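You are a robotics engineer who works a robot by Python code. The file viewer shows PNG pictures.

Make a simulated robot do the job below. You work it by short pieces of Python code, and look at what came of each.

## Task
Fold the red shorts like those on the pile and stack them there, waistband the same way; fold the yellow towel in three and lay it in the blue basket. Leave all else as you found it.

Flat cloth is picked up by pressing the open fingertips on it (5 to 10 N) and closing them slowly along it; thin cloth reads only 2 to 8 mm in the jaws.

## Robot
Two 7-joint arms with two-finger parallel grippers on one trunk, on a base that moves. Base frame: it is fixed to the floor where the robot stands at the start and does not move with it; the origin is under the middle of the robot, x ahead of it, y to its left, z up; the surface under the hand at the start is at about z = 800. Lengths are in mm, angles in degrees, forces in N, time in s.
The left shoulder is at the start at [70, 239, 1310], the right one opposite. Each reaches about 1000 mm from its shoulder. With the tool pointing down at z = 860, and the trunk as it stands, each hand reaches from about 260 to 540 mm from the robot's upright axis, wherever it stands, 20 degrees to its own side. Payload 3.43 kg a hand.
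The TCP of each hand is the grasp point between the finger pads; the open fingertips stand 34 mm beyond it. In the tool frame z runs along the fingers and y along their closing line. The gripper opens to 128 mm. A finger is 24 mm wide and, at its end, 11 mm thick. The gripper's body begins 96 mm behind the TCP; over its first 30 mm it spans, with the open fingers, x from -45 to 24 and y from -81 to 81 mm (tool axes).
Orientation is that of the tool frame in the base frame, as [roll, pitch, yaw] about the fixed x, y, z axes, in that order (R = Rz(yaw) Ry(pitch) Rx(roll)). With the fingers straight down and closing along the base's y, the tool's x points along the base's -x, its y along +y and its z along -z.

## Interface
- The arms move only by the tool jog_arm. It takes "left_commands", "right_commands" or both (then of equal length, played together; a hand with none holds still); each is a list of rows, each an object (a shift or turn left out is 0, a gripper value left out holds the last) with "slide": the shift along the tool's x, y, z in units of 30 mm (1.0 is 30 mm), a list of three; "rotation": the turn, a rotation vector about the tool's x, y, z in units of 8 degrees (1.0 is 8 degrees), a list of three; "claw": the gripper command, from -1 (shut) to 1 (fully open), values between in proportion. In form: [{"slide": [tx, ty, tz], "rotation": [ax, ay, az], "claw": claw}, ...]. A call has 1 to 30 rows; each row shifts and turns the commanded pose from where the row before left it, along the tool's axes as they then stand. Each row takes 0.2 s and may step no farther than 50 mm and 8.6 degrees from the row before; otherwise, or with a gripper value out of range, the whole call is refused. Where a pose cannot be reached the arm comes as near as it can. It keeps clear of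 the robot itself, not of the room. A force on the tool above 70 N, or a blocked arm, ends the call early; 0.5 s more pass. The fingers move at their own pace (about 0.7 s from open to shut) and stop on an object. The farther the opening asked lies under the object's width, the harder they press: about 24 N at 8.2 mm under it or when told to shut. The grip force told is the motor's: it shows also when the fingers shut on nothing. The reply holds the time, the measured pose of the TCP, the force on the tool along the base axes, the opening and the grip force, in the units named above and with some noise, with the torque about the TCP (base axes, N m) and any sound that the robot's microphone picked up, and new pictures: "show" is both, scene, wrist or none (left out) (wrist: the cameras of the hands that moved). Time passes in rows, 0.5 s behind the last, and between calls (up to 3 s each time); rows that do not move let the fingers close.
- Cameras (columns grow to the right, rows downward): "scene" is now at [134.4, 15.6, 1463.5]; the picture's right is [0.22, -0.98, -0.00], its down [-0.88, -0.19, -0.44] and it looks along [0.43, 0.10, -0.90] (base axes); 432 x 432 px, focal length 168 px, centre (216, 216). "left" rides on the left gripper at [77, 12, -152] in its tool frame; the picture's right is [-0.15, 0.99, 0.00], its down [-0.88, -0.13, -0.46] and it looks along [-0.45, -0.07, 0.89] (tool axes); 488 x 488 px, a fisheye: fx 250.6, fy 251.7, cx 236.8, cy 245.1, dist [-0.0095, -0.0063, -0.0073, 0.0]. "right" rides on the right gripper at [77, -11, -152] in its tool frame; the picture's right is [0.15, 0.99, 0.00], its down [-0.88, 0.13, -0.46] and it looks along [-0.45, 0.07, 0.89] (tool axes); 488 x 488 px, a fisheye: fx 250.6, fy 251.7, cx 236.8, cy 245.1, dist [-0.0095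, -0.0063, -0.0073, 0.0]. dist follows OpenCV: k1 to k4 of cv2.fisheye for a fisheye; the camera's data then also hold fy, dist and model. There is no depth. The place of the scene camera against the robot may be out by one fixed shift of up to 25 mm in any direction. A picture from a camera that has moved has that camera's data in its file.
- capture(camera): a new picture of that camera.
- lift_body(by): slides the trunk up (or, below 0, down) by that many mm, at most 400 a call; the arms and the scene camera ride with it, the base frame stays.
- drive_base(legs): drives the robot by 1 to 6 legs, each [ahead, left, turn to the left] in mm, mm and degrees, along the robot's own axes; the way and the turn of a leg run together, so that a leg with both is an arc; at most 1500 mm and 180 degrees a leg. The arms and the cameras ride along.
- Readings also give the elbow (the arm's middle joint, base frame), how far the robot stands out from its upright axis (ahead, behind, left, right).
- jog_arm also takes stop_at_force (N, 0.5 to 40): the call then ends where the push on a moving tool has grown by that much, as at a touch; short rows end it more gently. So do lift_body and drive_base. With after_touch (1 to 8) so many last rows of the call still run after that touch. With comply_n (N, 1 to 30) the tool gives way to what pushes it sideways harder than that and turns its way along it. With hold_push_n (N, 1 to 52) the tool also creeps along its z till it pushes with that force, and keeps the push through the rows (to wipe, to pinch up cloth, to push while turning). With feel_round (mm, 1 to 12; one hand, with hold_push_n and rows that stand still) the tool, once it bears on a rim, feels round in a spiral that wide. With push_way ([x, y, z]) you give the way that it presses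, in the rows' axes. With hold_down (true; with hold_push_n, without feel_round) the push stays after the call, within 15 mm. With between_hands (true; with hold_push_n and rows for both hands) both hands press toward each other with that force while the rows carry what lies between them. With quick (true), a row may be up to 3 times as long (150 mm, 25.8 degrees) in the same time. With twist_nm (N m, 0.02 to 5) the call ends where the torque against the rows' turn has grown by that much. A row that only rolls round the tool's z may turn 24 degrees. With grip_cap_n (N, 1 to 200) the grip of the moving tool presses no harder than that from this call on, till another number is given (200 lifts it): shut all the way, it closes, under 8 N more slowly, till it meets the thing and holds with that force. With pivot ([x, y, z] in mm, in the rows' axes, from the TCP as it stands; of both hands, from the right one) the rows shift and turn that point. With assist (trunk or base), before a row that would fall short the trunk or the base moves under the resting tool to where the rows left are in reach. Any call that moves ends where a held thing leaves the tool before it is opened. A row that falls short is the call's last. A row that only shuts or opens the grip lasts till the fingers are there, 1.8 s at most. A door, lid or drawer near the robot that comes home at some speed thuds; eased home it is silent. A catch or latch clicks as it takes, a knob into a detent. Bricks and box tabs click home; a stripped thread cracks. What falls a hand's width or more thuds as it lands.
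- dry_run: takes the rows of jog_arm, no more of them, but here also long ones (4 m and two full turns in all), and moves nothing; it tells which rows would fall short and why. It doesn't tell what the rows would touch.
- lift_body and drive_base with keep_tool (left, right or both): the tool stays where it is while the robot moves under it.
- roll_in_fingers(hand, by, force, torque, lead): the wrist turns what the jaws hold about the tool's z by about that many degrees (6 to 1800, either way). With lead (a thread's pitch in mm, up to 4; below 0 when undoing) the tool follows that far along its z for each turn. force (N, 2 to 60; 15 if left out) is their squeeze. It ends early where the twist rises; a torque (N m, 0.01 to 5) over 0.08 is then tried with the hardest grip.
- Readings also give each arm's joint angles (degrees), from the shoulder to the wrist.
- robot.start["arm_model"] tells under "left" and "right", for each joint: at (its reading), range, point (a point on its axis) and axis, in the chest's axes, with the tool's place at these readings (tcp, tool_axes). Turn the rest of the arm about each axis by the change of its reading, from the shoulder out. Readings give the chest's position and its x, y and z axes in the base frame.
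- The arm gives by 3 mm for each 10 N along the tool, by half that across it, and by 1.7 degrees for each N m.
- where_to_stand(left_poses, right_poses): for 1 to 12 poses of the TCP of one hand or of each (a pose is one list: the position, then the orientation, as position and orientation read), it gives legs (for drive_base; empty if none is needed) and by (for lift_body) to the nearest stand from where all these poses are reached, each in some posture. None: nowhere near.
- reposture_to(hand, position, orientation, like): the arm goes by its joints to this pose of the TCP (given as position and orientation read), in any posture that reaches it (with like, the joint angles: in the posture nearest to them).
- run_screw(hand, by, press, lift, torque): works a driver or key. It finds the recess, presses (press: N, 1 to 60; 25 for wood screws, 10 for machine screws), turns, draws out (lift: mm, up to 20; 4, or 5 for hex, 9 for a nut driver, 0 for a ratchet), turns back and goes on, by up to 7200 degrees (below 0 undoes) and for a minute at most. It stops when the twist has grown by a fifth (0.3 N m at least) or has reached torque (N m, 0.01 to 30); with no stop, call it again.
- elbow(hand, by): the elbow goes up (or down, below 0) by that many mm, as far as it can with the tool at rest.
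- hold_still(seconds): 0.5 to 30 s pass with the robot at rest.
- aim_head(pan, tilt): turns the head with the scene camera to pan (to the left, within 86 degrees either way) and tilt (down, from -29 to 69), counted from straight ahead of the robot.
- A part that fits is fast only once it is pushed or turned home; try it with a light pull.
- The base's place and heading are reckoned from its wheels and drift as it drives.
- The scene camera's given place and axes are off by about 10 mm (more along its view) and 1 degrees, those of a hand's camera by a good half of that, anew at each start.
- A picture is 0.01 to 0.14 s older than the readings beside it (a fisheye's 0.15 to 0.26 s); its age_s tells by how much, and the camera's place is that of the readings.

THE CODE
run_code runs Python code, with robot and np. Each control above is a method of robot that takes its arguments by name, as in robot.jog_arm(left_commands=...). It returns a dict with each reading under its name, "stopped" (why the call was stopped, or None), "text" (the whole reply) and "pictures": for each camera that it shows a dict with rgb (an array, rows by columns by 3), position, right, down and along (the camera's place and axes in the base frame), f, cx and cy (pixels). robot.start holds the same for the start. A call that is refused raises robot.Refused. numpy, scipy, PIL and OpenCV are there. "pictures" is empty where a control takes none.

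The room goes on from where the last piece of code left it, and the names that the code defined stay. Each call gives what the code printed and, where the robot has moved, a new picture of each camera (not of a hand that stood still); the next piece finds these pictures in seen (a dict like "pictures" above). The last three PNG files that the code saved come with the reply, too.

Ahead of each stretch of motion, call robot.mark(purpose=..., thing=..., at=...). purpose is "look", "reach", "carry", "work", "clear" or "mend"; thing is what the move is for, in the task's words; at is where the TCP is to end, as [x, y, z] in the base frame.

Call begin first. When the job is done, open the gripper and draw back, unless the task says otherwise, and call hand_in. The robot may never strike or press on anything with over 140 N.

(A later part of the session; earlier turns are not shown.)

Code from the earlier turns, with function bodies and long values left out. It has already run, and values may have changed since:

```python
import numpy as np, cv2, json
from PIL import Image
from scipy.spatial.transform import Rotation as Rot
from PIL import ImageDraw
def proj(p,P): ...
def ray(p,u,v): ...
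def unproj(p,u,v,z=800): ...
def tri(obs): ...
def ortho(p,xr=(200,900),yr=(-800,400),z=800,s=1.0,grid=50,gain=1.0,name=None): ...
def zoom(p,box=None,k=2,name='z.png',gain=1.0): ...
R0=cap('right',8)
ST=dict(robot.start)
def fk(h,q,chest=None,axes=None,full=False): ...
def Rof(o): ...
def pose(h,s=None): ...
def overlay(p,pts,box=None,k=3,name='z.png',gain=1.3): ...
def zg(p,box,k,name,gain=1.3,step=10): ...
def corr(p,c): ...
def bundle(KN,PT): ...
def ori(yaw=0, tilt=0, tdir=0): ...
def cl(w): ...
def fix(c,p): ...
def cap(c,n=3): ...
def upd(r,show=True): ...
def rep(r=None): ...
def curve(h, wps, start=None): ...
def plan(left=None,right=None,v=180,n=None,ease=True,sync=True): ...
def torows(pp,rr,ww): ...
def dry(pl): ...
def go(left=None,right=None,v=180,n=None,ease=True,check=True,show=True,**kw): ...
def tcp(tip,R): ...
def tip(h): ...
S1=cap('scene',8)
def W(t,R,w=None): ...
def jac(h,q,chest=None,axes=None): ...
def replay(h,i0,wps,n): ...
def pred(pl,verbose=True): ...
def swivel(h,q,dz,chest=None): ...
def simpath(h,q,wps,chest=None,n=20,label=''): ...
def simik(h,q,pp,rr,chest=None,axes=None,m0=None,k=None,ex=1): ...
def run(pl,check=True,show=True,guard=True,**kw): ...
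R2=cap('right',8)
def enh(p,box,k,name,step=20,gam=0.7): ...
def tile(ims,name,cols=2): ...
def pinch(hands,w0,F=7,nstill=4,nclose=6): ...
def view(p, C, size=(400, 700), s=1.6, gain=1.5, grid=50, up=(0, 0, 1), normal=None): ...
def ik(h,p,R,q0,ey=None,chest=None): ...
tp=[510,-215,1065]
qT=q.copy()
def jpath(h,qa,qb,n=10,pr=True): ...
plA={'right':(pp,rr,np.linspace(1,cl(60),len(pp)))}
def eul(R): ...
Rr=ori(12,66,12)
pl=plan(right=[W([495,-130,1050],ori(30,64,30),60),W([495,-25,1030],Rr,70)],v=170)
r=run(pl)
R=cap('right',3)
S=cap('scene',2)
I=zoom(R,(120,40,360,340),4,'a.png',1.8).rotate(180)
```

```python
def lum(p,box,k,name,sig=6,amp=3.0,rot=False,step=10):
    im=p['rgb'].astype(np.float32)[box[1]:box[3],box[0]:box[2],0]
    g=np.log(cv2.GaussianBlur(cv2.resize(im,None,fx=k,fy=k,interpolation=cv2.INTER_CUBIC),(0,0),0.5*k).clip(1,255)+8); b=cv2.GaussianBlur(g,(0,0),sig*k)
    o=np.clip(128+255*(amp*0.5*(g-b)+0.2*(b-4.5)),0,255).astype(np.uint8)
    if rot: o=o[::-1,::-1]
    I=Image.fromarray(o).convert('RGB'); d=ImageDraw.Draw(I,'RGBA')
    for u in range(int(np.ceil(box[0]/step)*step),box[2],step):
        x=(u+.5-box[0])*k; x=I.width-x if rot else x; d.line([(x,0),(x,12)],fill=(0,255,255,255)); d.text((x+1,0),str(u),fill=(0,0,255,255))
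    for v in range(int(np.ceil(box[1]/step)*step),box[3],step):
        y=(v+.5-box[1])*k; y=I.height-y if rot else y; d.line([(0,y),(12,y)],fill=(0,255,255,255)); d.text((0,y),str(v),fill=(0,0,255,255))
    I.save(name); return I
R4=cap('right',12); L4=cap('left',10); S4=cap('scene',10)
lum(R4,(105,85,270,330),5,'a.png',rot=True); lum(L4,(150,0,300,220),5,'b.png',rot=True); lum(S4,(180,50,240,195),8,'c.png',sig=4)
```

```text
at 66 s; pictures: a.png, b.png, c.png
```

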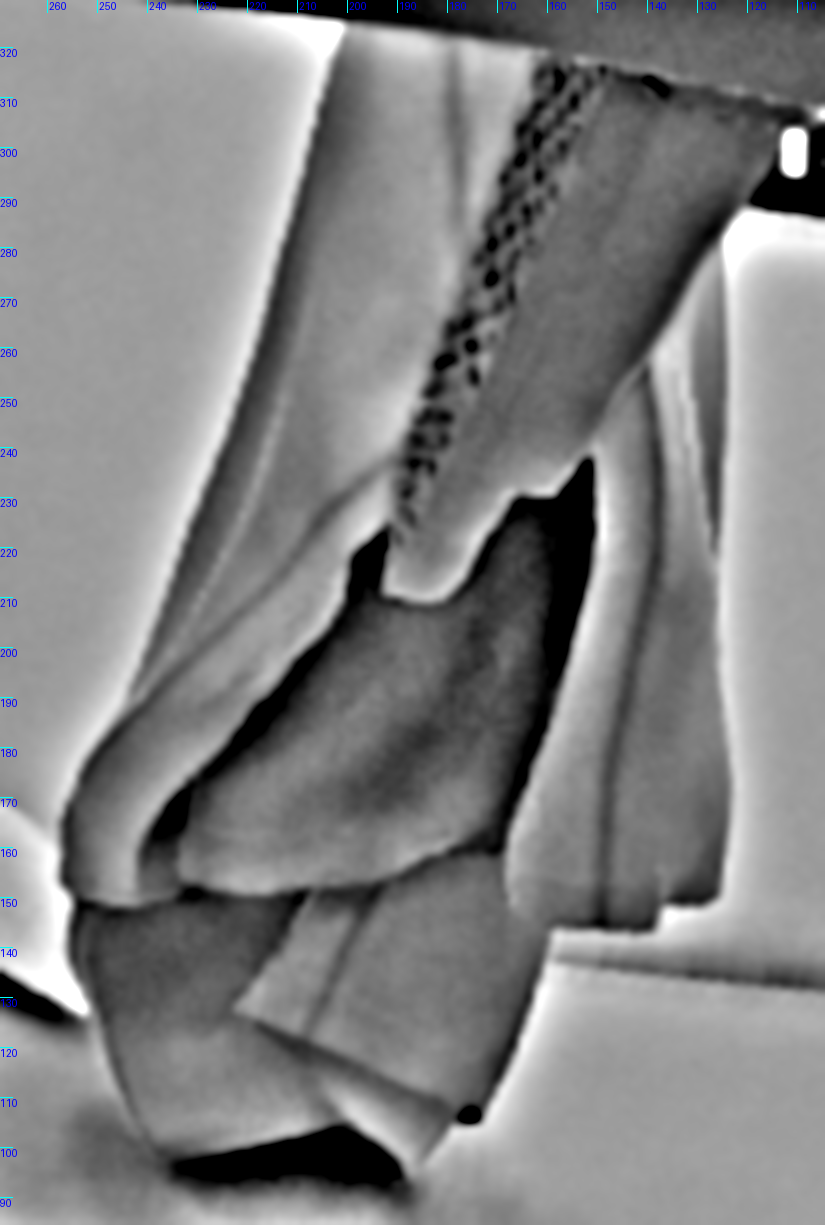

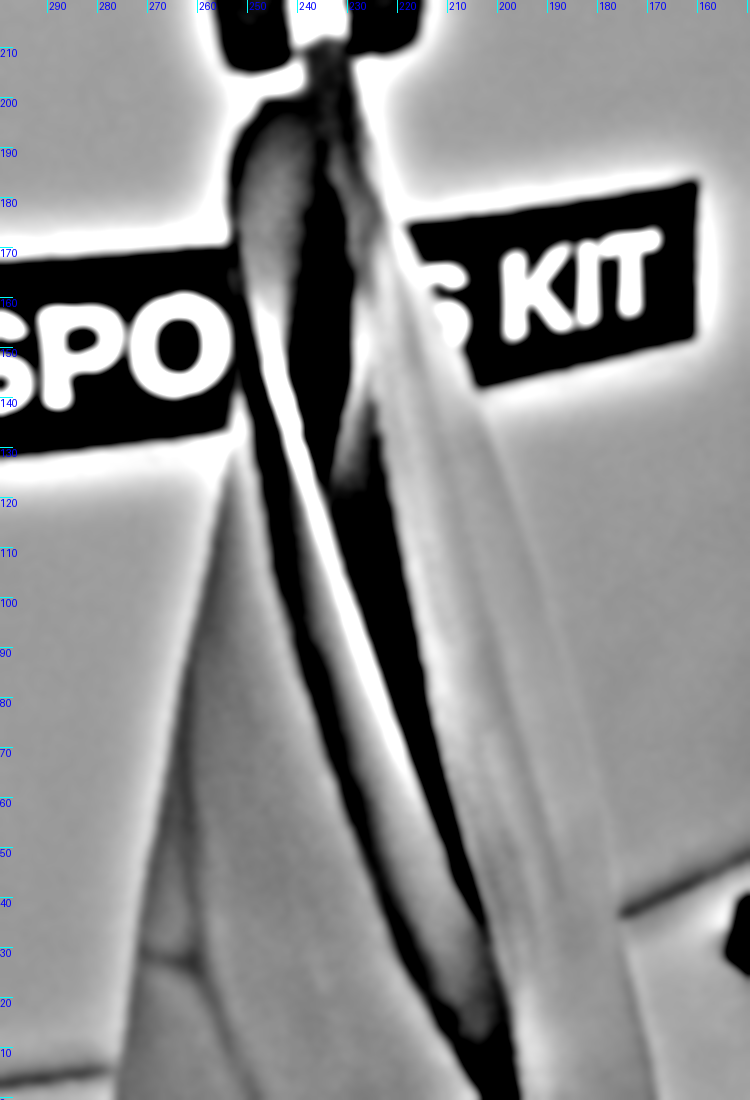

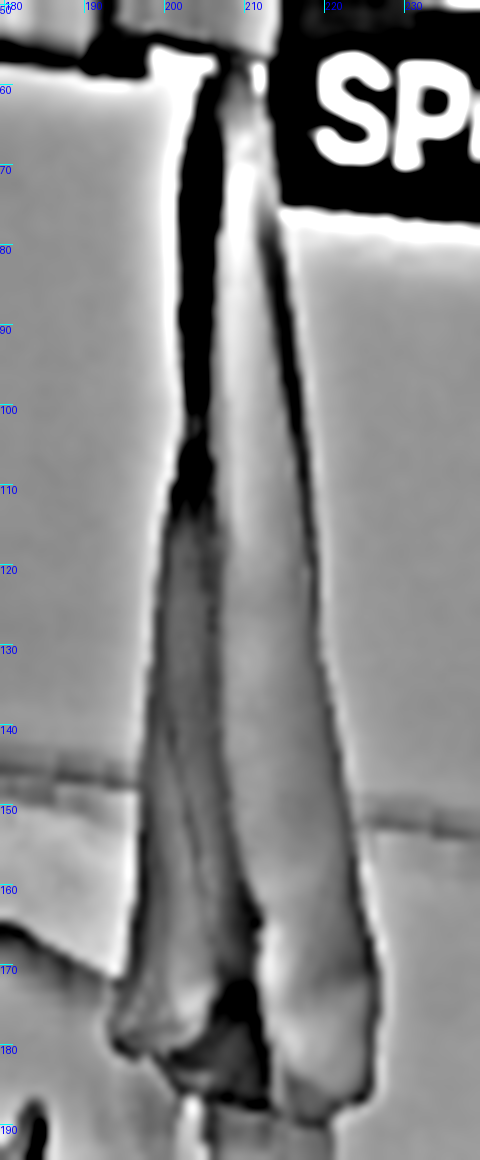

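```python
def ortho_lum(p,xr,yr,z,s,sig=10,amp=4):
    I=np.array(ortho(p,xr,yr,z,s,grid=0)).astype(np.float32)[...,0]
    g=np.log(cv2.GaussianBlur(I,(0,0),s*0.7)+8); b=cv2.GaussianBlur(g,(0,0),sig*s)
    o=np.clip(128+255*(amp*0.5*(g-b)+0.2*(b-4.7)),0,255).astype(np.uint8); I=Image.fromarray(o).convert('RGB'); d=ImageDraw.Draw(I)
    for x in range(int(np.ceil(xr[0]/50)*50),int(xr[1])+1,50): r=(xr[1]-x)*s; d.line([(0,r),(10,r)],fill=(0,255,255)); d.text((2,r),str(x),fill=(0,0,255))
    for y in range(int(np.ceil(yr[0]/50)*50),int(yr[1])+1,50): c=(yr[1]-y)*s; d.line([(c,0),(c,10)],fill=(0,255,255)); d.text((c+2,2),str(y),fill=(0,0,255))
    return I
tile([ortho_lum(p,(270,640),(-790,-440),820,1.9) for p in (fix('right',R0),R2,S4,S1)],'a.png')
print(tri([(R4,163,147),(R,262,151)]) if False else '')
```

```text
at 66 s; pictures: a.png
```

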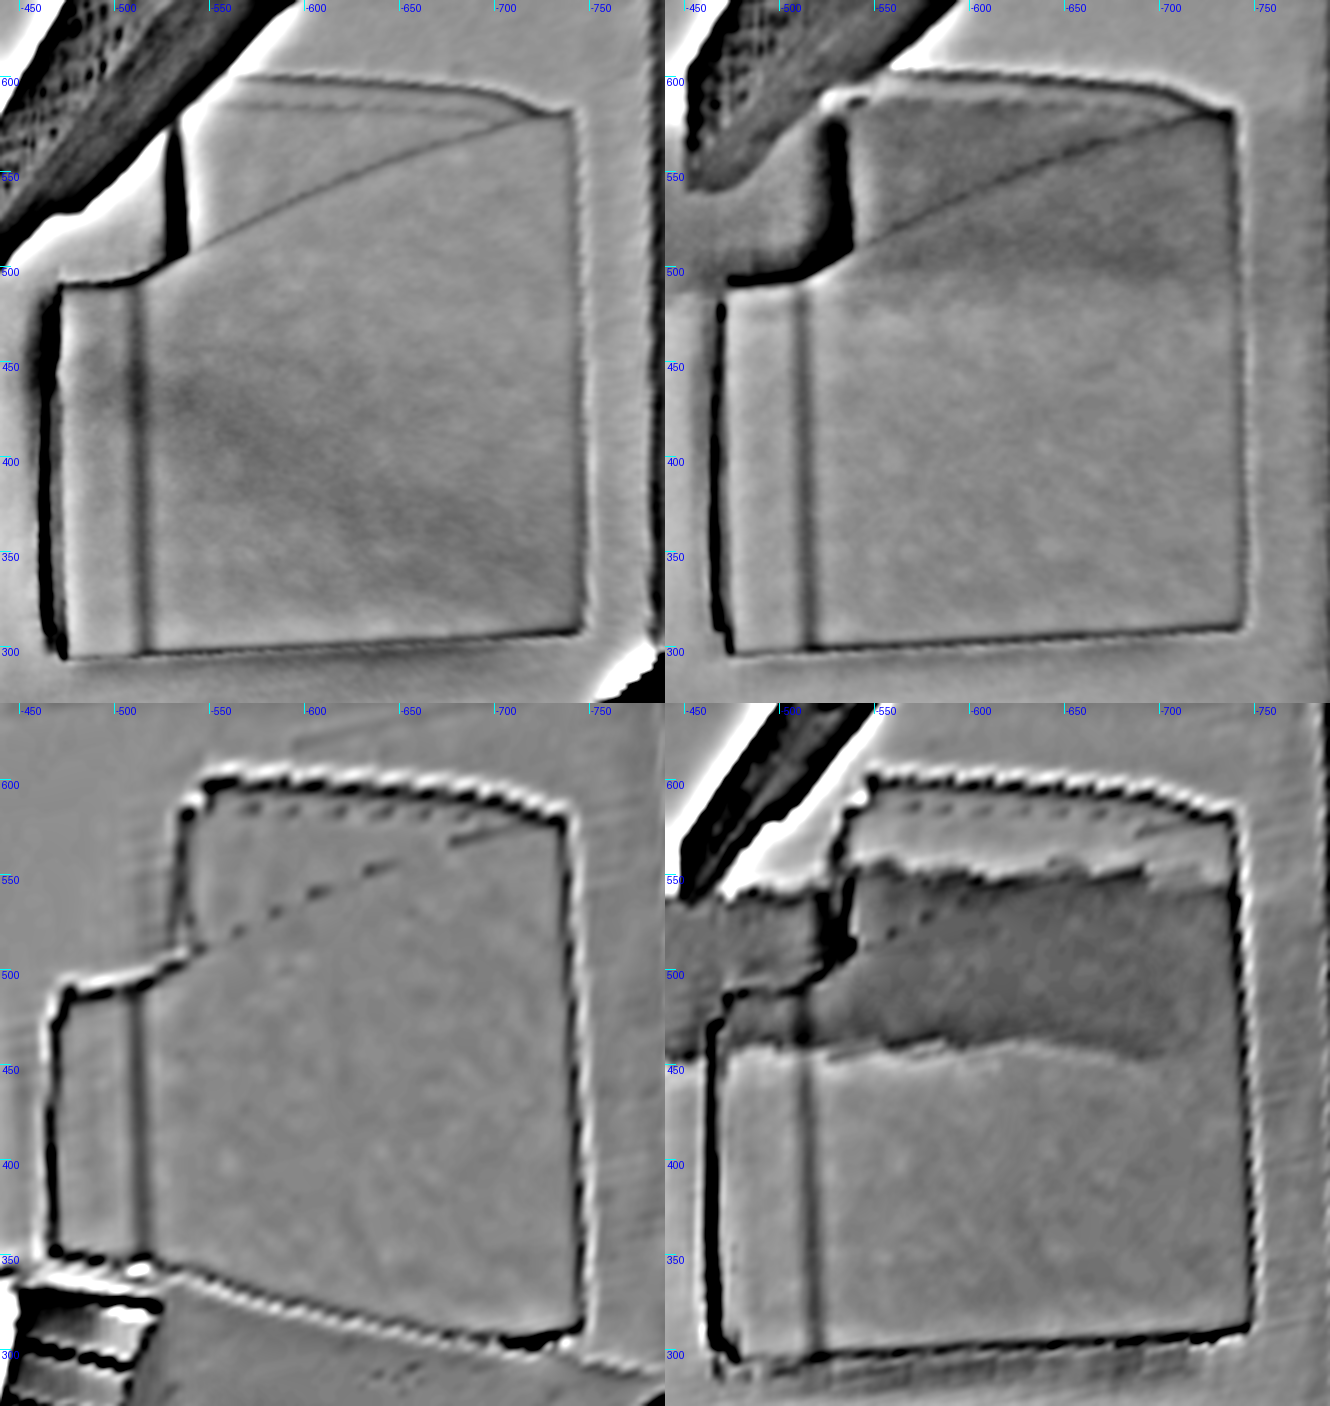

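```python
g=tip('left')
def show(lbl,o):
    X,e=tri(o); print(lbl,X.round(),np.round(e,1),'dist',np.linalg.norm(X-g).round(),'range',np.linalg.norm(X-o[0][0]['position']).round())
    return X
show('band1 end a',[(R4,138,145),(S4,220,190)])
show('band1 end b',[(R4,126,151),(S4,226,186)])
show('band1 end c',[(R4,167,152),(S4,214,186)])
show('left lobe bottom',[(R4,250,150),(S4,195,181)])
show('left lobe side',[(R4,257,163),(S4,193,178)])
show('left lobe edge',[(R4,200,218),(S4,205,177)])
show('low',[(R4,235,99),(S4,200,186)])
for uv in[(187,97),(222,128),(235,99),(176,107)]:
    print(uv,[unproj(R4,*uv,z).round() for z in(820,850,880)])
print(R4['position'])
```

```text
band1 end a [ 568. -123.  953.] [2. 2.] dist 473.0 range 281.0
band1 end b [ 598. -144.  953.] [0.4 0.4] dist 473.0 range 313.0
band1 end c [586. -91. 951.] [2.3 2.3] dist 470.0 range 294.0
left lobe bottom [622.  17. 916.] [2.8 2.8] dist 508.0 range 352.0
left lobe side [627.  29. 930.] [0.8 0.8] dist 496.0 range 356.0
left lobe edge [ 577.  -48. 1020.] [3.6 3.6] dist 403.0 range 276.0
low [659.  -0. 824.] [12.2 12.2] dist 597.0 range 419.0
(187, 97) [array([688., -87., 820.]), array([633., -86., 850.]), array([577., -85., 880.])]
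(222, 128) [array([793.,  -3., 820.]), array([723., -14., 850.]), array([652., -25., 880.])]
(235, 99) [array([660., -12., 820.]), array([609., -21., 850.]), array([557., -31., 880.])]
(176, 107) [array([ 735., -104.,  820.]), array([ 673., -100.,  850.]), array([611., -96., 880.])]
[ 302.03996251  -77.99128194 1029.33630609]
at 66 s; pictures: none, as the robot has not moved
```

```python
Rr=ori(12,68,12)
r=go(right=[W([510,-68,1048],Rr,80)],v=120)
R5=cap('right',8)
lum(R5,(150,100,340,340),5,'a.png',rot=True); zoom(R5,(150,100,340,340),5,'b.png',1.9).rotate(180).save('b.png')
```

```text
t 68.3 stopped None base [1.1, -239.9, 0.1] chest [4.6, -237.8, 1450.2] out [660.0, 300.0, 500.0, 300.0]
  left [616.3, -56.2, 1429.8] [-163.0, 66.7, 176.6] F [0.8, 0.8, -3.5] w 8.5 g 21.7 elb [387.0, 178.0, 1221.0] q [49.4, 25.7, -14.4, 137.9, 38.3, -101.3, 34.3]
  right [478.8, -75.3, 1060.3] [179.9, 67.9, -168.1] F [1.3, 4.3, 2.0] w 79.2 g 0.1 elb [230.0, -445.0, 1054.0] q [21.2, -0.3, -78.9, 108.8, -41.6, -84.9, 64.1]
  > right joints allow a turn about the tool's z of: [70.0, -310.0]
  > stops so far: 1
at 68 s; pictures: scene, right, a.png, b.png
```

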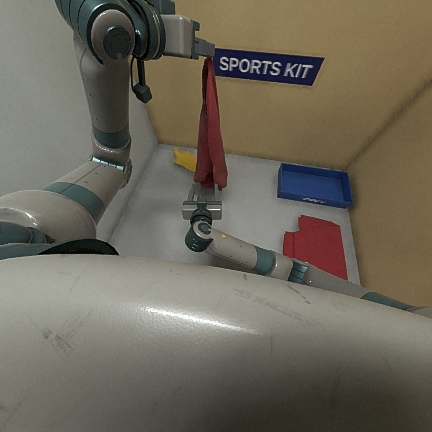

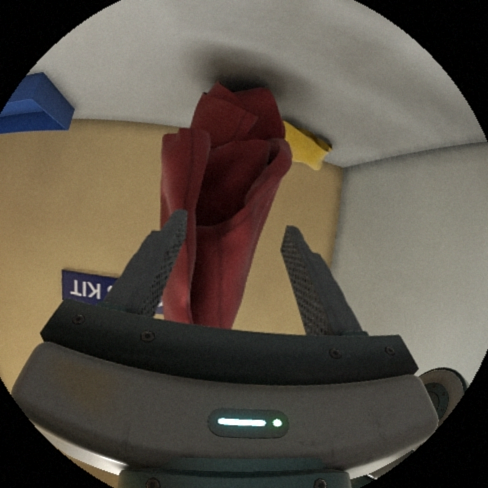

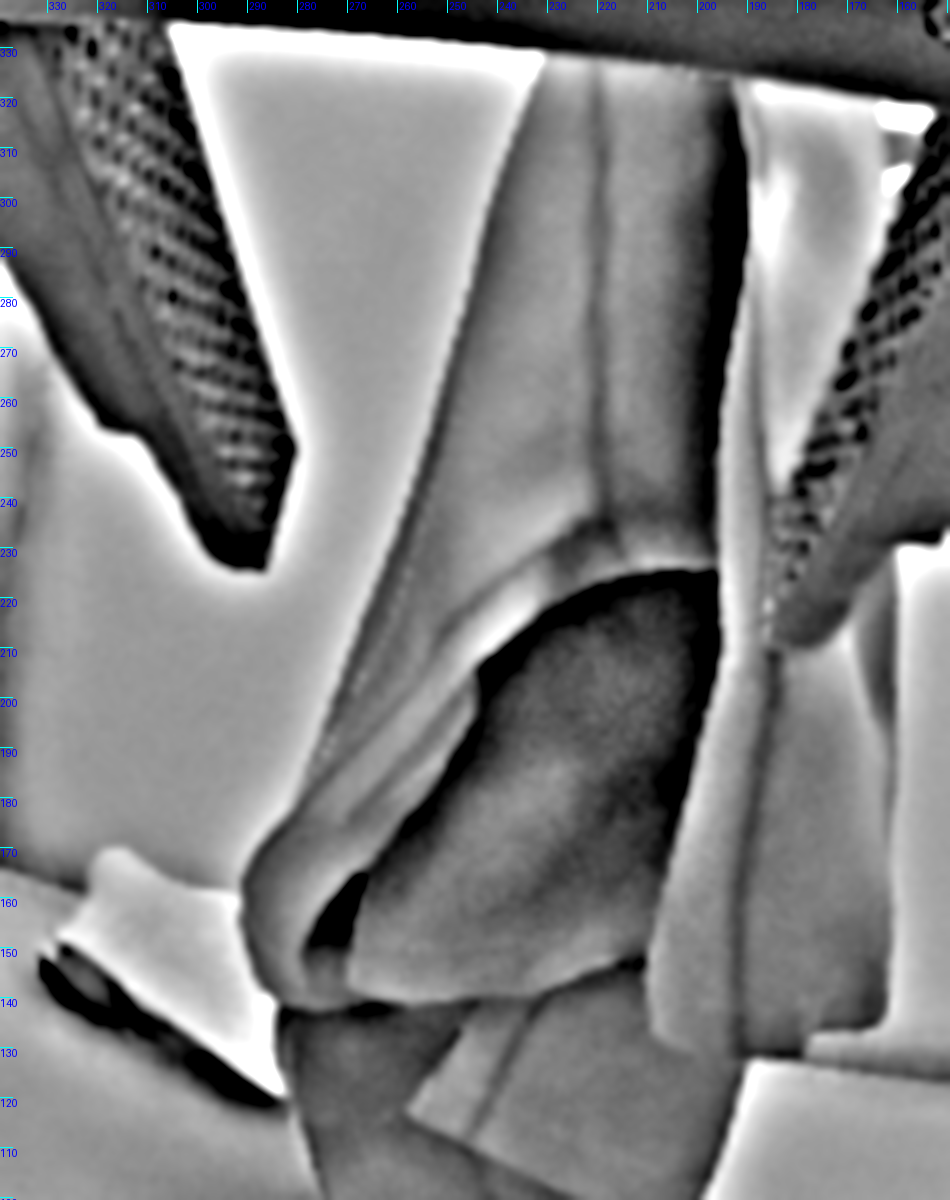

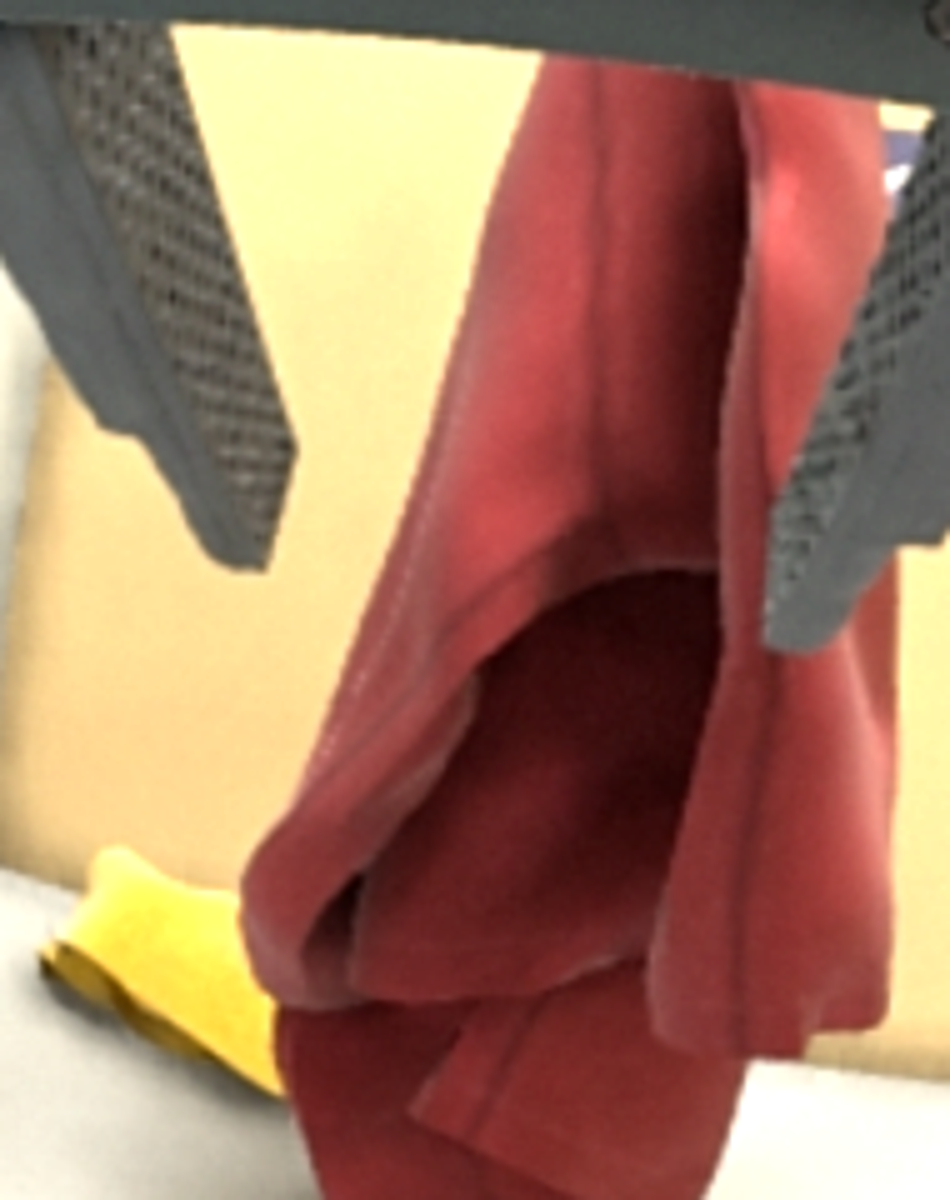

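```python
def match(pa,uv,pb,poly):
    poly=np.array(poly,float); t=np.linspace(0,len(poly)-1,300); Q=np.stack([np.interp(t,np.arange(len(poly)),poly[:,i]) for i in(0,1)],1)
    best=min(((tri([(pa,*uv),(pb,*q)]),q) for q in Q),key=lambda a:a[0][1][0]); return best[0][0].round(),round(best[0][1][0],1),best[1].round()
print('notch',tri([(R5,244,206),(R4,200,218)]),tri([(R5,244,206),(R4,200,218),(S4,205,177)]))
print('band end',tri([(R5,178,130),(R4,138,145)]))
print('flap',tri([(R5,258,118),(R4,222,128)]))
for uv in[(178.5,310),(178,295),(177.5,285)]: print('line4',match(R4,uv,R5,[(220,236),(219.5,260),(220.5,285),(219.5,310),(221,328)]))
for uv in[(191,238),(203,230),(215,213),(235,197)]: print('line2',match(R4,uv,R5,[(205,236),(222,236),(235,228),(248,217),(258,200),(275,182),(285,172)]))
for uv in[(151,232),(153,210),(160,190),(167,165)]: print('lobe edge',match(R4,uv,R5,[(190,310),(193,280),(196,250),(196,215),(200,190),(206,165),(210,145)]))
for uv in[(204,310),(212,270),(222,240),(235,210)]: print('left sil',match(R4,uv,R5,[(231,329),(242,295),(250,260),(260,228),(273,190),(280,175)]))
print(R5['position'], tip('right'))
```

```text
notch (array([ 581.34454905,  -43.56495411, 1020.45721688]), [np.float64(0.2075521325186825), np.float64(0.2075521325182759)]) (array([ 575.60256699,  -47.05282975, 1020.5135695 ]), [np.float64(1.8773898162148057), np.float64(2.7111513173454176), np.float64(4.509161205985457)])
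band end (array([ 587.63051033, -128.69739078,  946.83640042]), [np.float64(0.25852794221230446), np.float64(0.25852794221236397)])
flap (array([625.88860542, -28.56503086, 892.37197349]), [np.float64(1.0074758372274009), np.float64(1.0074758372271364)])
line4 (array([ 586.,  -55., 1130.]), np.float64(0.1), array([220., 300.]))
line4 (array([ 582.,  -57., 1110.]), np.float64(0.1), array([220., 284.]))
line4 (array([ 584.,  -59., 1099.]), np.float64(0.1), array([220., 274.]))
line2 (array([ 563.,  -52., 1043.]), np.float64(0.0), array([238., 225.]))
line2 (array([ 580.,  -38., 1033.]), np.float64(0.0), array([247., 218.]))
line2 (array([ 588.,  -26., 1012.]), np.float64(0.1), array([258., 201.]))
line2 (array([630.,   5., 983.]), np.float64(0.0), array([272., 186.]))
lobe edge (array([ 569.,  -95., 1042.]), np.float64(0.1), array([196., 220.]))
lobe edge (array([ 563.,  -96., 1019.]), np.float64(0.1), array([199., 196.]))
lobe edge (array([581., -93., 996.]), np.float64(0.1), array([203., 176.]))
lobe edge (array([589., -90., 965.]), np.float64(0.0), array([209., 151.]))
left sil (array([ 626.,  -16., 1141.]), np.float64(0.1), array([240., 300.]))
left sil (array([ 617.,  -15., 1083.]), np.float64(0.1), array([250., 259.]))
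left sil (array([ 624.,   -5., 1043.]), np.float64(0.1), array([260., 229.]))
left sil (array([647.,  12., 999.]), np.float64(0.1), array([270., 199.]))
[ 316.69113114 -121.33422825 1040.55984011] [ 509.61268072  -68.74610526 1047.50839454]
at 68 s; pictures: none, as the robot has not moved
```

```python
Rr=ori(3,72,3)
robot.mark(purpose='reach',thing='red shorts, second waistband corner',at=list(tcp([612,-57,1060],Rr)))
r=go(right=[W([548,-52,1060],Rr,54),W([585,-48,1060],Rr,54)],v=80)
R=cap('right',2); zoom(R,(150,100,340,340),4,'a.png',1.9).rotate(180).save('a.png')
```

```text
t 70.4 stopped None base [1.1, -239.9, 0.1] chest [5.0, -237.5, 1449.9] out [660.0, 300.0, 500.0, 300.0]
  left [616.4, -56.3, 1429.7] [-163.1, 66.7, 176.6] F [0.9, 0.9, -3.6] w 8.5 g 22.2 elb [387.0, 177.0, 1221.0] q [49.5, 25.6, -14.5, 137.9, 38.3, -101.4, 34.4]
  right [552.2, -49.7, 1070.3] [179.2, 71.9, -177.9] F [1.0, 3.9, 1.8] w 54.0 g 0.1 elb [265.0, -389.0, 1078.0] q [26.6, -7.9, -75.8, 93.6, -44.8, -85.2, 71.3]
  > right joints allow a turn about the tool's z of: [0.0, -310.0]
  > stops so far: 1
at 71 s; pictures: scene, right, a.png
```

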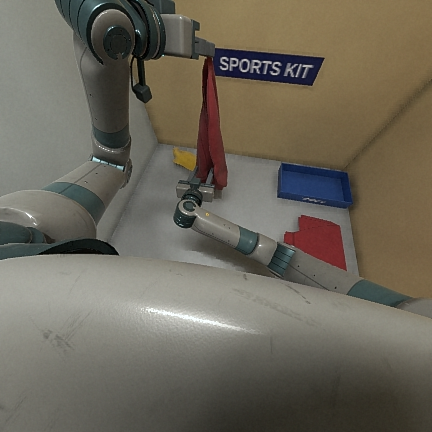

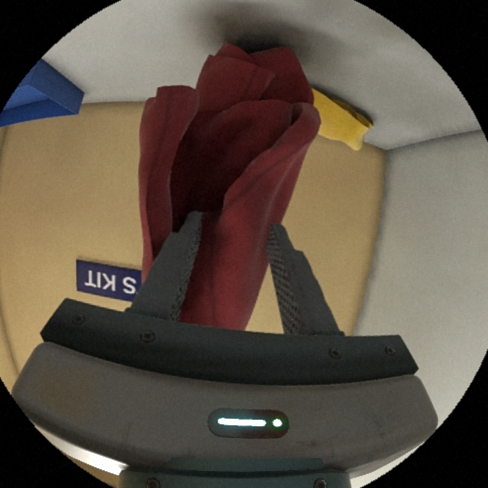

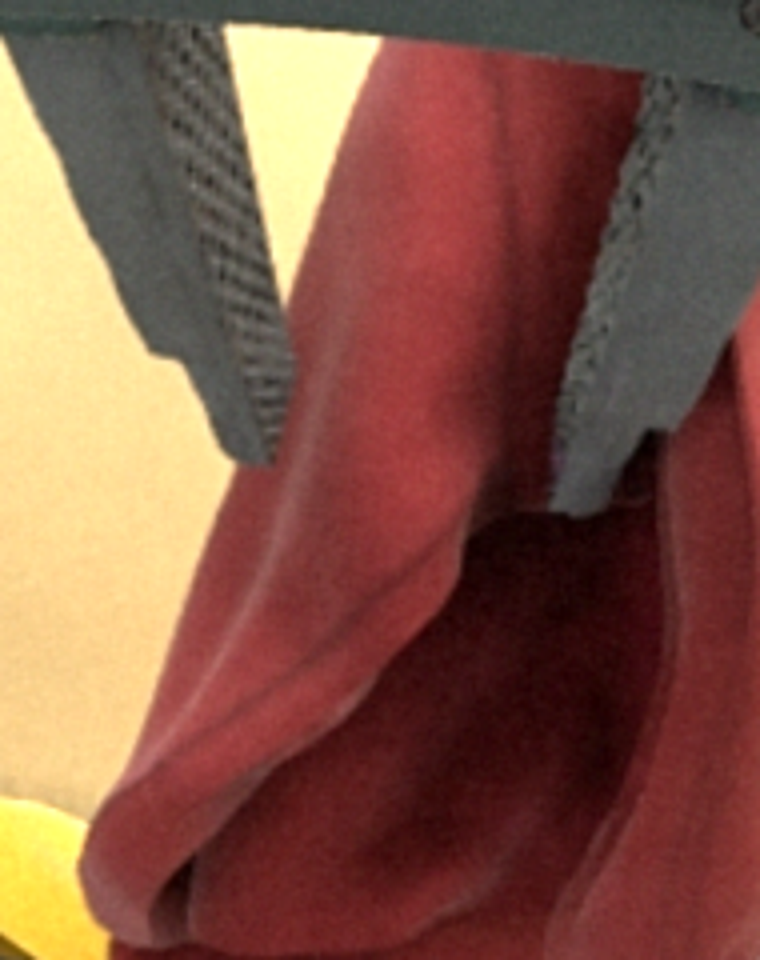

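```python
R6=cap('right',14)
lum(R6,(130,80,330,335),4.6,'a.png',rot=True,amp=4); zoom(R6,(130,30,330,280),4.6,'b.png',2.8).rotate(180).save('b.png')
```

```text
at 72 s; pictures: a.png, b.png
```

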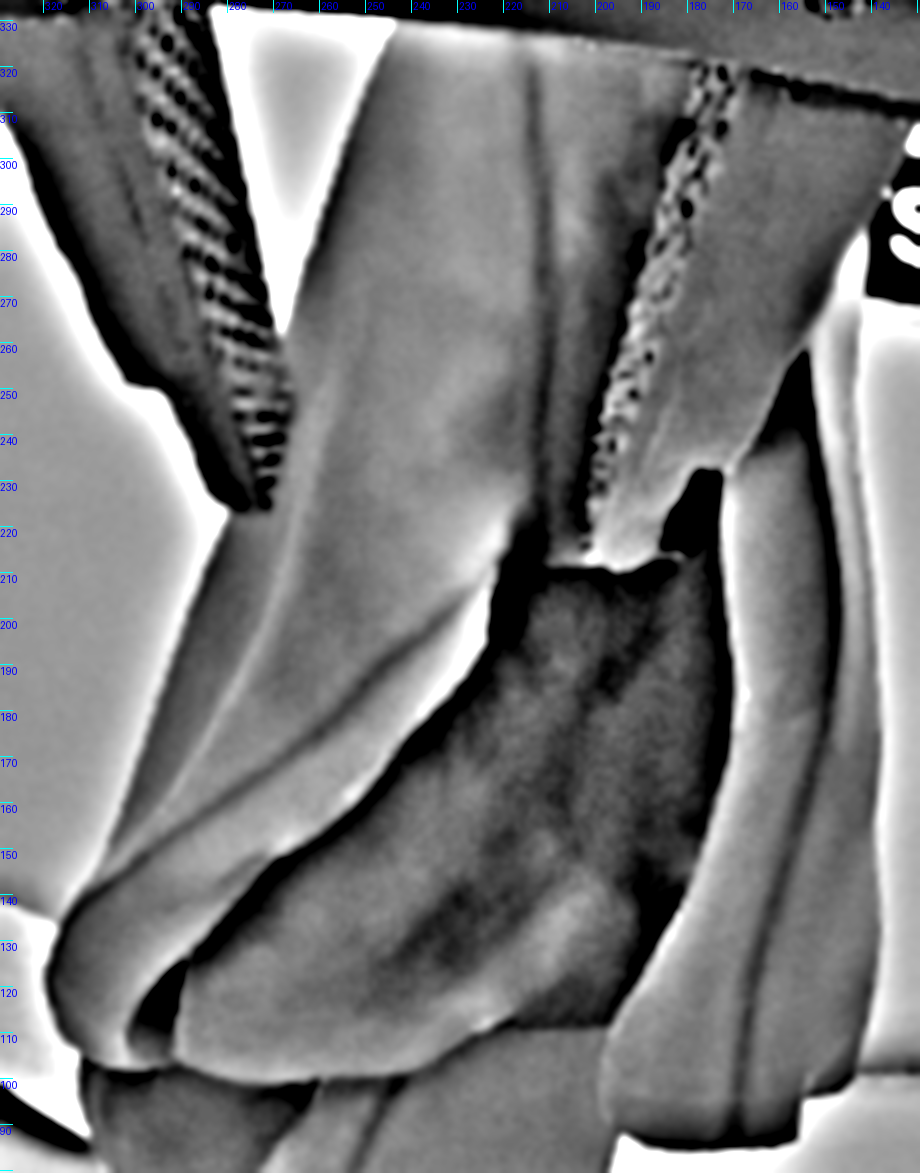

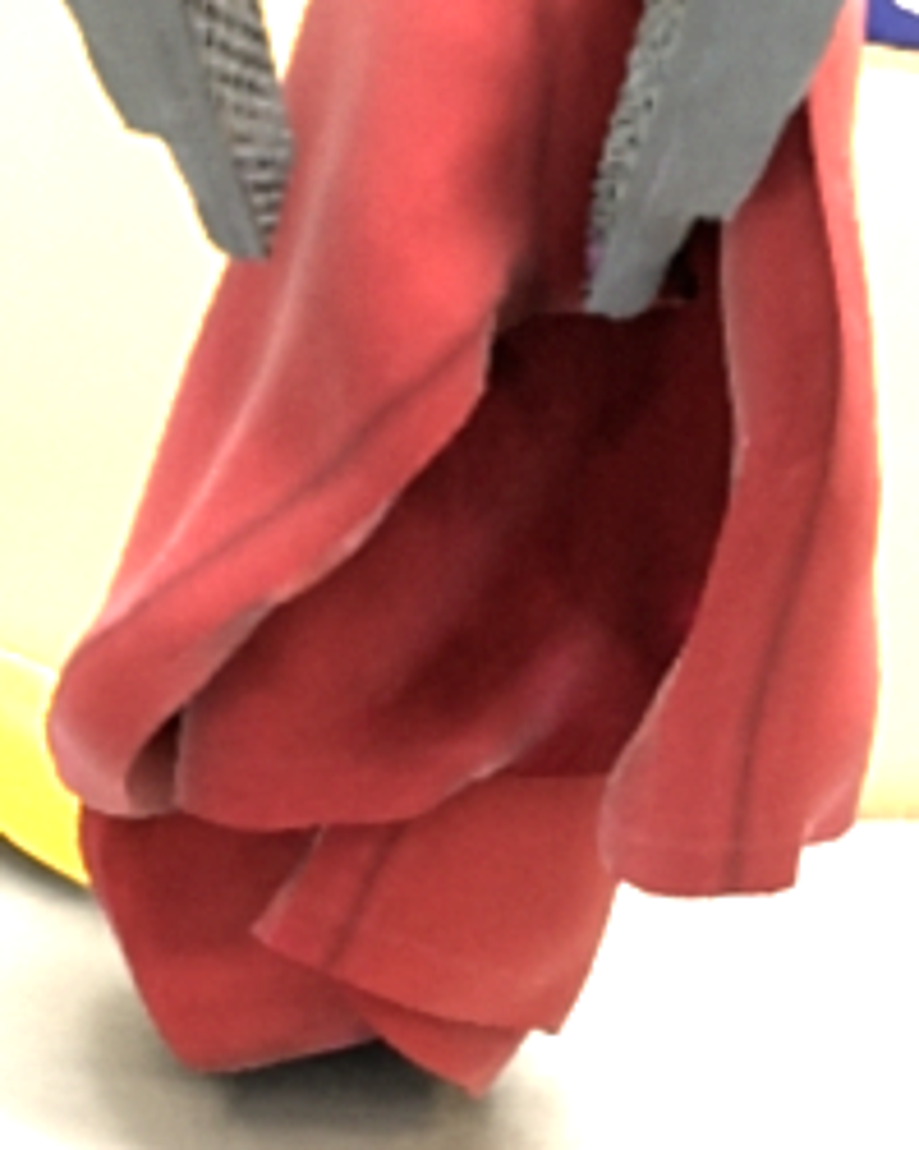

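```python
r=go(right=[W([604,-52,1063],Rr,54),W([614,-52,1063],Rr,36),W([618,-50,1063],Rr,0)],n=6,ease=False,show=False)
r=upd(robot.jog_arm(right_commands=[{'claw':-1}]*2))
R=cap('right',4); zoom(R,(130,30,330,330),4,'a.png',2.4).rotate(180).save('a.png')
```

```text
t 74.3 stopped None base [1.1, -239.9, 0.1] chest [5.1, -237.5, 1450.3] out [660.0, 300.0, 500.0, 300.0]
  left [616.4, -56.2, 1429.7] [-163.1, 66.7, 176.6] F [1.0, 0.7, -3.2] w 8.5 g 22.0 elb [387.0, 178.0, 1221.0] q [49.5, 25.6, -14.5, 138.0, 38.2, -101.3, 34.4]
  right [586.4, -51.8, 1073.9] [-178.9, 72.0, -175.9] F [1.1, 3.7, 2.1] w 4.5 g 23.6 elb [284.0, -390.0, 1089.0] q [29.4, -7.8, -73.9, 90.7, -42.1, -82.4, 71.2]
  > right joints allow a turn about the tool's z of: [10.0, -310.0]
  > stops so far: 1
at 75 s; pictures: scene, right, a.png
```

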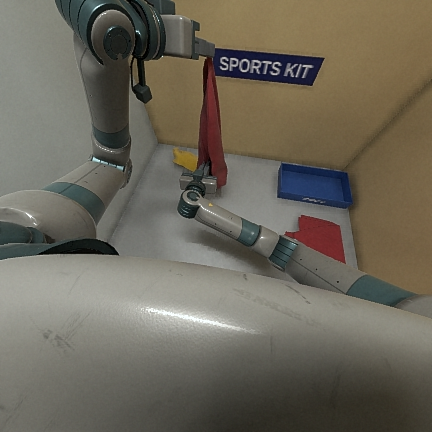

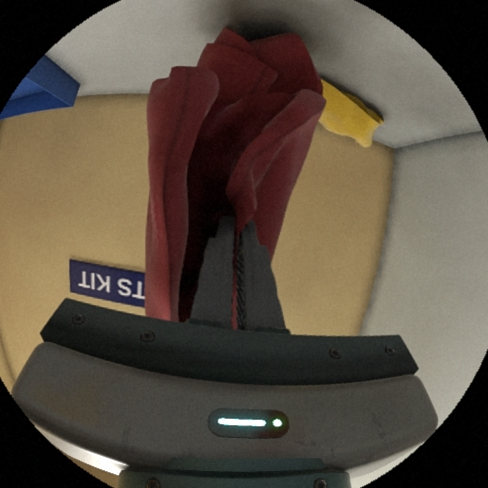

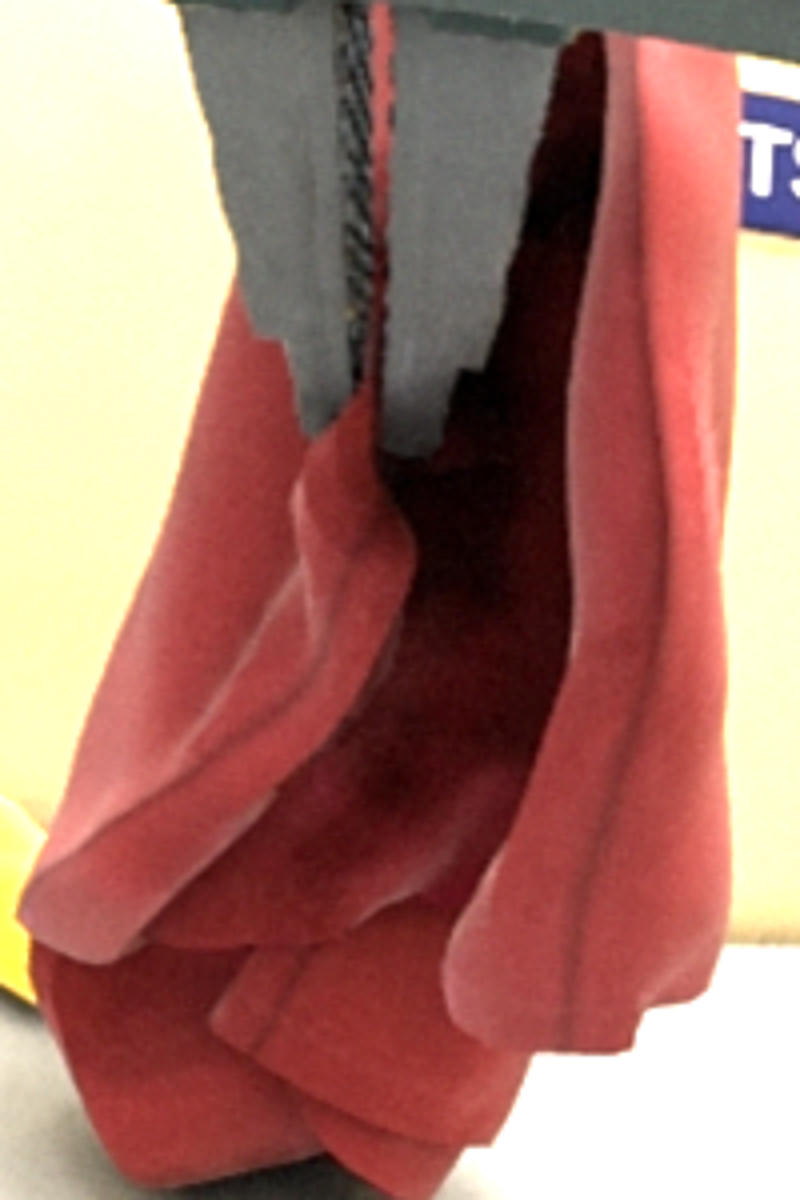

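```python
RLs=ori(-65,55,-12); RRs=ori(65,55,12)
wl=[W([648,-62,1420],ori(-22,67,-20)),W([650,-10,1395],ori(-45,62,-15)),W([640,45,1330],RLs)]
wr=[W([520,-70,1095],ori(15,62,10)),W([555,-225,1190],ori(42,55,15)),W([640,-300,1330],RRs)]
pl=plan(left=wl,right=wr,v=150); pred(pl); print(dry(pl))
a=pl['left'][0]+34*pl['left'][1].as_matrix()[:,:,2]; b=pl['right'][0]+34*pl['right'][1].as_matrix()[:,:,2]; print(np.linalg.norm(a-b,axis=1).round())
```

```text
left elbow y 189.0 346.0 zmin 1229.0 end [ 287.  346. 1307.] q [ 51.  55. -31. 135.  48. -86.  -8.] margin [114.  50. 116.   6. 116.  14. 137.]
right elbow y -628.0 -390.0 zmin 1074.0 end [ 443. -628. 1304.] q [  66.   24.  -54.  133.   30. -108.    9.] margin [ 92.  16.  70.   5. 123.   3. 103.]
every row is in reach
[355. 355. 355. 355. 353. 344. 332. 321. 314. 311. 311. 312. 311. 311.
 314. 320. 330. 340. 345.]
at 75 s; pictures: scene
```

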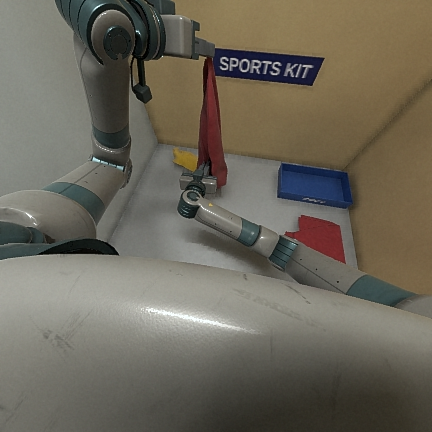

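```python
for dz in(0,-25,-45):
  q=swivel('left',ST['left_joint angles'],dz); print(dz,jac('left',q)[3][3].round(),q.round())
  for tl,td,yw in[(70,0,-60),(75,10,-50),(75,0,-60)]:
    q2=simpath('left',q,[W([680,-30,1400],ori(-35,74,-8)),W([700,60,1320],ori(yw,tl,td))],n=16,label=f'  {tl},{td}')
    simpath('left',q2,[W([600,65,1100],ori(yw,50,0)),W([420,65,900],ori(yw,25,0)),W([300,65,815],ori(yw,5,0))],n=16,label='     lay')
```

```text
0 [ 387.  180. 1220.] [  50.   26.  -14.  138.   38. -101.   34.]
  70,0 left elbow y 191.0 324.0 zmin 1228.0 end [ 291.  324. 1268.] q [ 46.  51. -39. 132.  17. -79.  -4.] margin [112.  50. 108.   6. 128.  15. 139.]
     lay left elbow y 328.0 349.0 zmin 1189.0 end [ 113.  342. 1189.] q [  6.  56. -59. 124.  27. -74.   4.] margin [ 72.  75.  88.  11. 137.  37. 166.]
  75,10 left elbow y 191.0 293.0 zmin 1228.0 end [ 314.  293. 1247.] q [ 46.  46. -45. 132.   1. -89.   2.] margin [112.  50. 102.   6. 128.  15. 139.]
     lay left elbow y 302.0 348.0 zmin 1187.0 end [ 110.  341. 1187.] q [  5.  56. -58. 124.  27. -75.  13.] margin [ 71.  70.  89.  10. 137.  28. 156.]
  75,0 left elbow y 191.0 326.0 zmin 1228.0 end [ 278.  326. 1257.] q [ 42.  52. -40. 132.  10. -74.  -2.] margin [108.  50. 107.   6. 128.  15. 139.]
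     lay left elbow y 330.0 349.0 zmin 1189.0 end [ 114.  342. 1189.] q [  6.  56. -59. 124.  27. -74.   4.] margin [ 72.  76.  88.  11. 137.  39. 166.]
-25 [ 396.  120. 1196.] [  48.   16.   -7.  138.   34. -108.   25.]
  70,0 left elbow y 140.0 308.0 zmin 1203.0 end [ 291.  308. 1243.] q [ 42.  48. -34. 132.  17. -80.  -9.] margin [108.  43. 113.   6. 131.   9. 147.]
     lay left elbow y 313.0 338.0 zmin 1174.0 end [  89.  332. 1174.] q [ -0.  53. -51. 124.  26. -77.  -1.] margin [ 66.  72.  96.  11. 138.  35. 164.]
  75,10 left elbow y 140.0 278.0 zmin 1203.0 end [ 311.  278. 1224.] q [ 42.  43. -39. 132.   0. -89.  -3.] margin [108.  43. 108.   6. 131.   9. 148.]
     lay left elbow y 287.0 336.0 zmin 1172.0 end [  86.  330. 1172.] q [ -1.  53. -50. 124.  26. -77.   8.] margin [ 65.  67.  97.  10. 138.  27. 162.]
  75,0 left elbow y 140.0 310.0 zmin 1203.0 end [ 276.  310. 1231.] q [ 38.  48. -34. 132.  10. -75.  -7.] margin [104.  43. 113.   6. 131.   9. 148.]
     lay left elbow y 315.0 338.0 zmin 1174.0 end [  90.  332. 1174.] q [ -0.  54. -51. 124.  26. -77.  -1.] margin [ 66.  72.  96.  11. 138.  38. 166.]
-45 [ 402.   68. 1185.] [  47.    9.   -2.  138.   30. -113.   17.]
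  70,0 left elbow y 93.0 292.0 zmin 1189.0 end [ 291.  292. 1221.] q [ 39.  44. -28. 132.  17. -82. -14.] margin [105.  36. 119.   6. 134.   5. 155.]
     lay left elbow y 297.0 323.0 zmin 1158.0 end [  65.  319. 1158.] q [ -6.  50. -43. 124.  26. -79.  -6.] margin [ 60.  68. 104.  11. 138.  34. 159.]
  75,10 left elbow y 93.0 262.0 zmin 1189.0 end [ 308.  262. 1202.] q [ 39.  40. -34. 132.  -0. -89.  -8.] margin [105.  36. 113.   6. 134.   5. 155.]
     lay left elbow y 271.0 321.0 zmin 1156.0 end [  62.  317. 1156.] q [ -6.  50. -42. 124.  26. -80.   3.] margin [ 60.  64. 105.  10. 138.  27. 166.]
  75,0 left elbow y 93.0 293.0 zmin 1189.0 end [ 275.  293. 1208.] q [ 35.  45. -28. 132.  10. -76. -12.] margin [101.  36. 119.   6. 134.   5. 155.]
     lay left elbow y 298.0 324.0 zmin 1159.0 end [  67.  320. 1159.] q [ -5.  51. -44. 124.  26. -79.  -6.] margin [ 61.  69. 103.  11. 138.  36. 161.]
at 75 s; pictures: none, as the robot has not moved
```

```python
RLs=ori(-55,76,8); RRs=ori(55,72,5)
wl=[W([655,-66,1420],ori(-20,70,-18)),W([690,-45,1395],ori(-38,75,-3)),W([705,-5,1340],RLs)]
wr=[W([525,-72,1095],ori(15,64,10)),W([590,-255,1190],ori(36,66,10)),W([705,-352,1340],RRs)]
pl=plan(left=wl,right=wr,v=150); pred(pl)
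a=pl['left'][0]+34*pl['left'][1].as_matrix()[:,:,2]; b=pl['right'][0]+34*pl['right'][1].as_matrix()[:,:,2]; print(np.linalg.norm(a-b,axis=1).round())
robot.mark(purpose='work',thing='red shorts (spread by the waistband)',at=list(wr[-1][0]))
r=run(pl)
S=cap('scene',1); zoom(S,(120,20,380,260),5,'a.png',1.7)
```

```text
left elbow y 189.0 261.0 zmin 1227.0 end [ 366.  261. 1275.] q [ 56.  41. -56. 133.   1. -96.   3.] margin [113.  50.  91.   6. 126.  14. 137.]
right elbow y -668.0 -391.0 zmin 1074.0 end [ 405. -668. 1264.] q [ 58.  30. -55. 130.   7. -93.  10.] margin [ 93.  16.  70.   7. 123.  16. 103.]
[355. 354. 353. 354. 352. 345. 335. 325. 318. 313. 311. 311. 310. 308.
 308. 310. 314. 322. 332. 342. 347.]
t 79.4 stopped stopped in row 20 (left hand): the held thing left the tool; the commanded pose is now the measured one base [1.1, -239.9, 0.1] chest [5.9, -239.6, 1450.6] out [710.0, 300.0, 570.0, 520.0]
  left [672.4, -11.0, 1348.3] [105.4, 26.1, 104.4] F [0.3, 0.5, -2.0] w 0.0 g 0.0 elb [358.0, 247.0, 1250.0] q [51.5, 38.5, -49.6, 133.1, -1.0, -94.7, -1.9]
  right [672.8, -357.5, 1348.4] [-113.1, 37.8, -99.7] F [1.3, 3.5, -0.3] w 4.5 g 24.3 elb [408.0, -681.0, 1281.0] q [60.8, 31.8, -59.2, 130.5, 7.6, -93.1, 13.6]
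  > left joints allow a turn about the tool's z of: [240.0, -160.0]
  > right joints allow a turn about the tool's z of: [150.0, -260.0]
  > stops so far: 1
  > stopped in row 20 (left hand): the held thing left the tool; the commanded pose is now the measured one
at 80 s; pictures: scene, right, left, a.png
```

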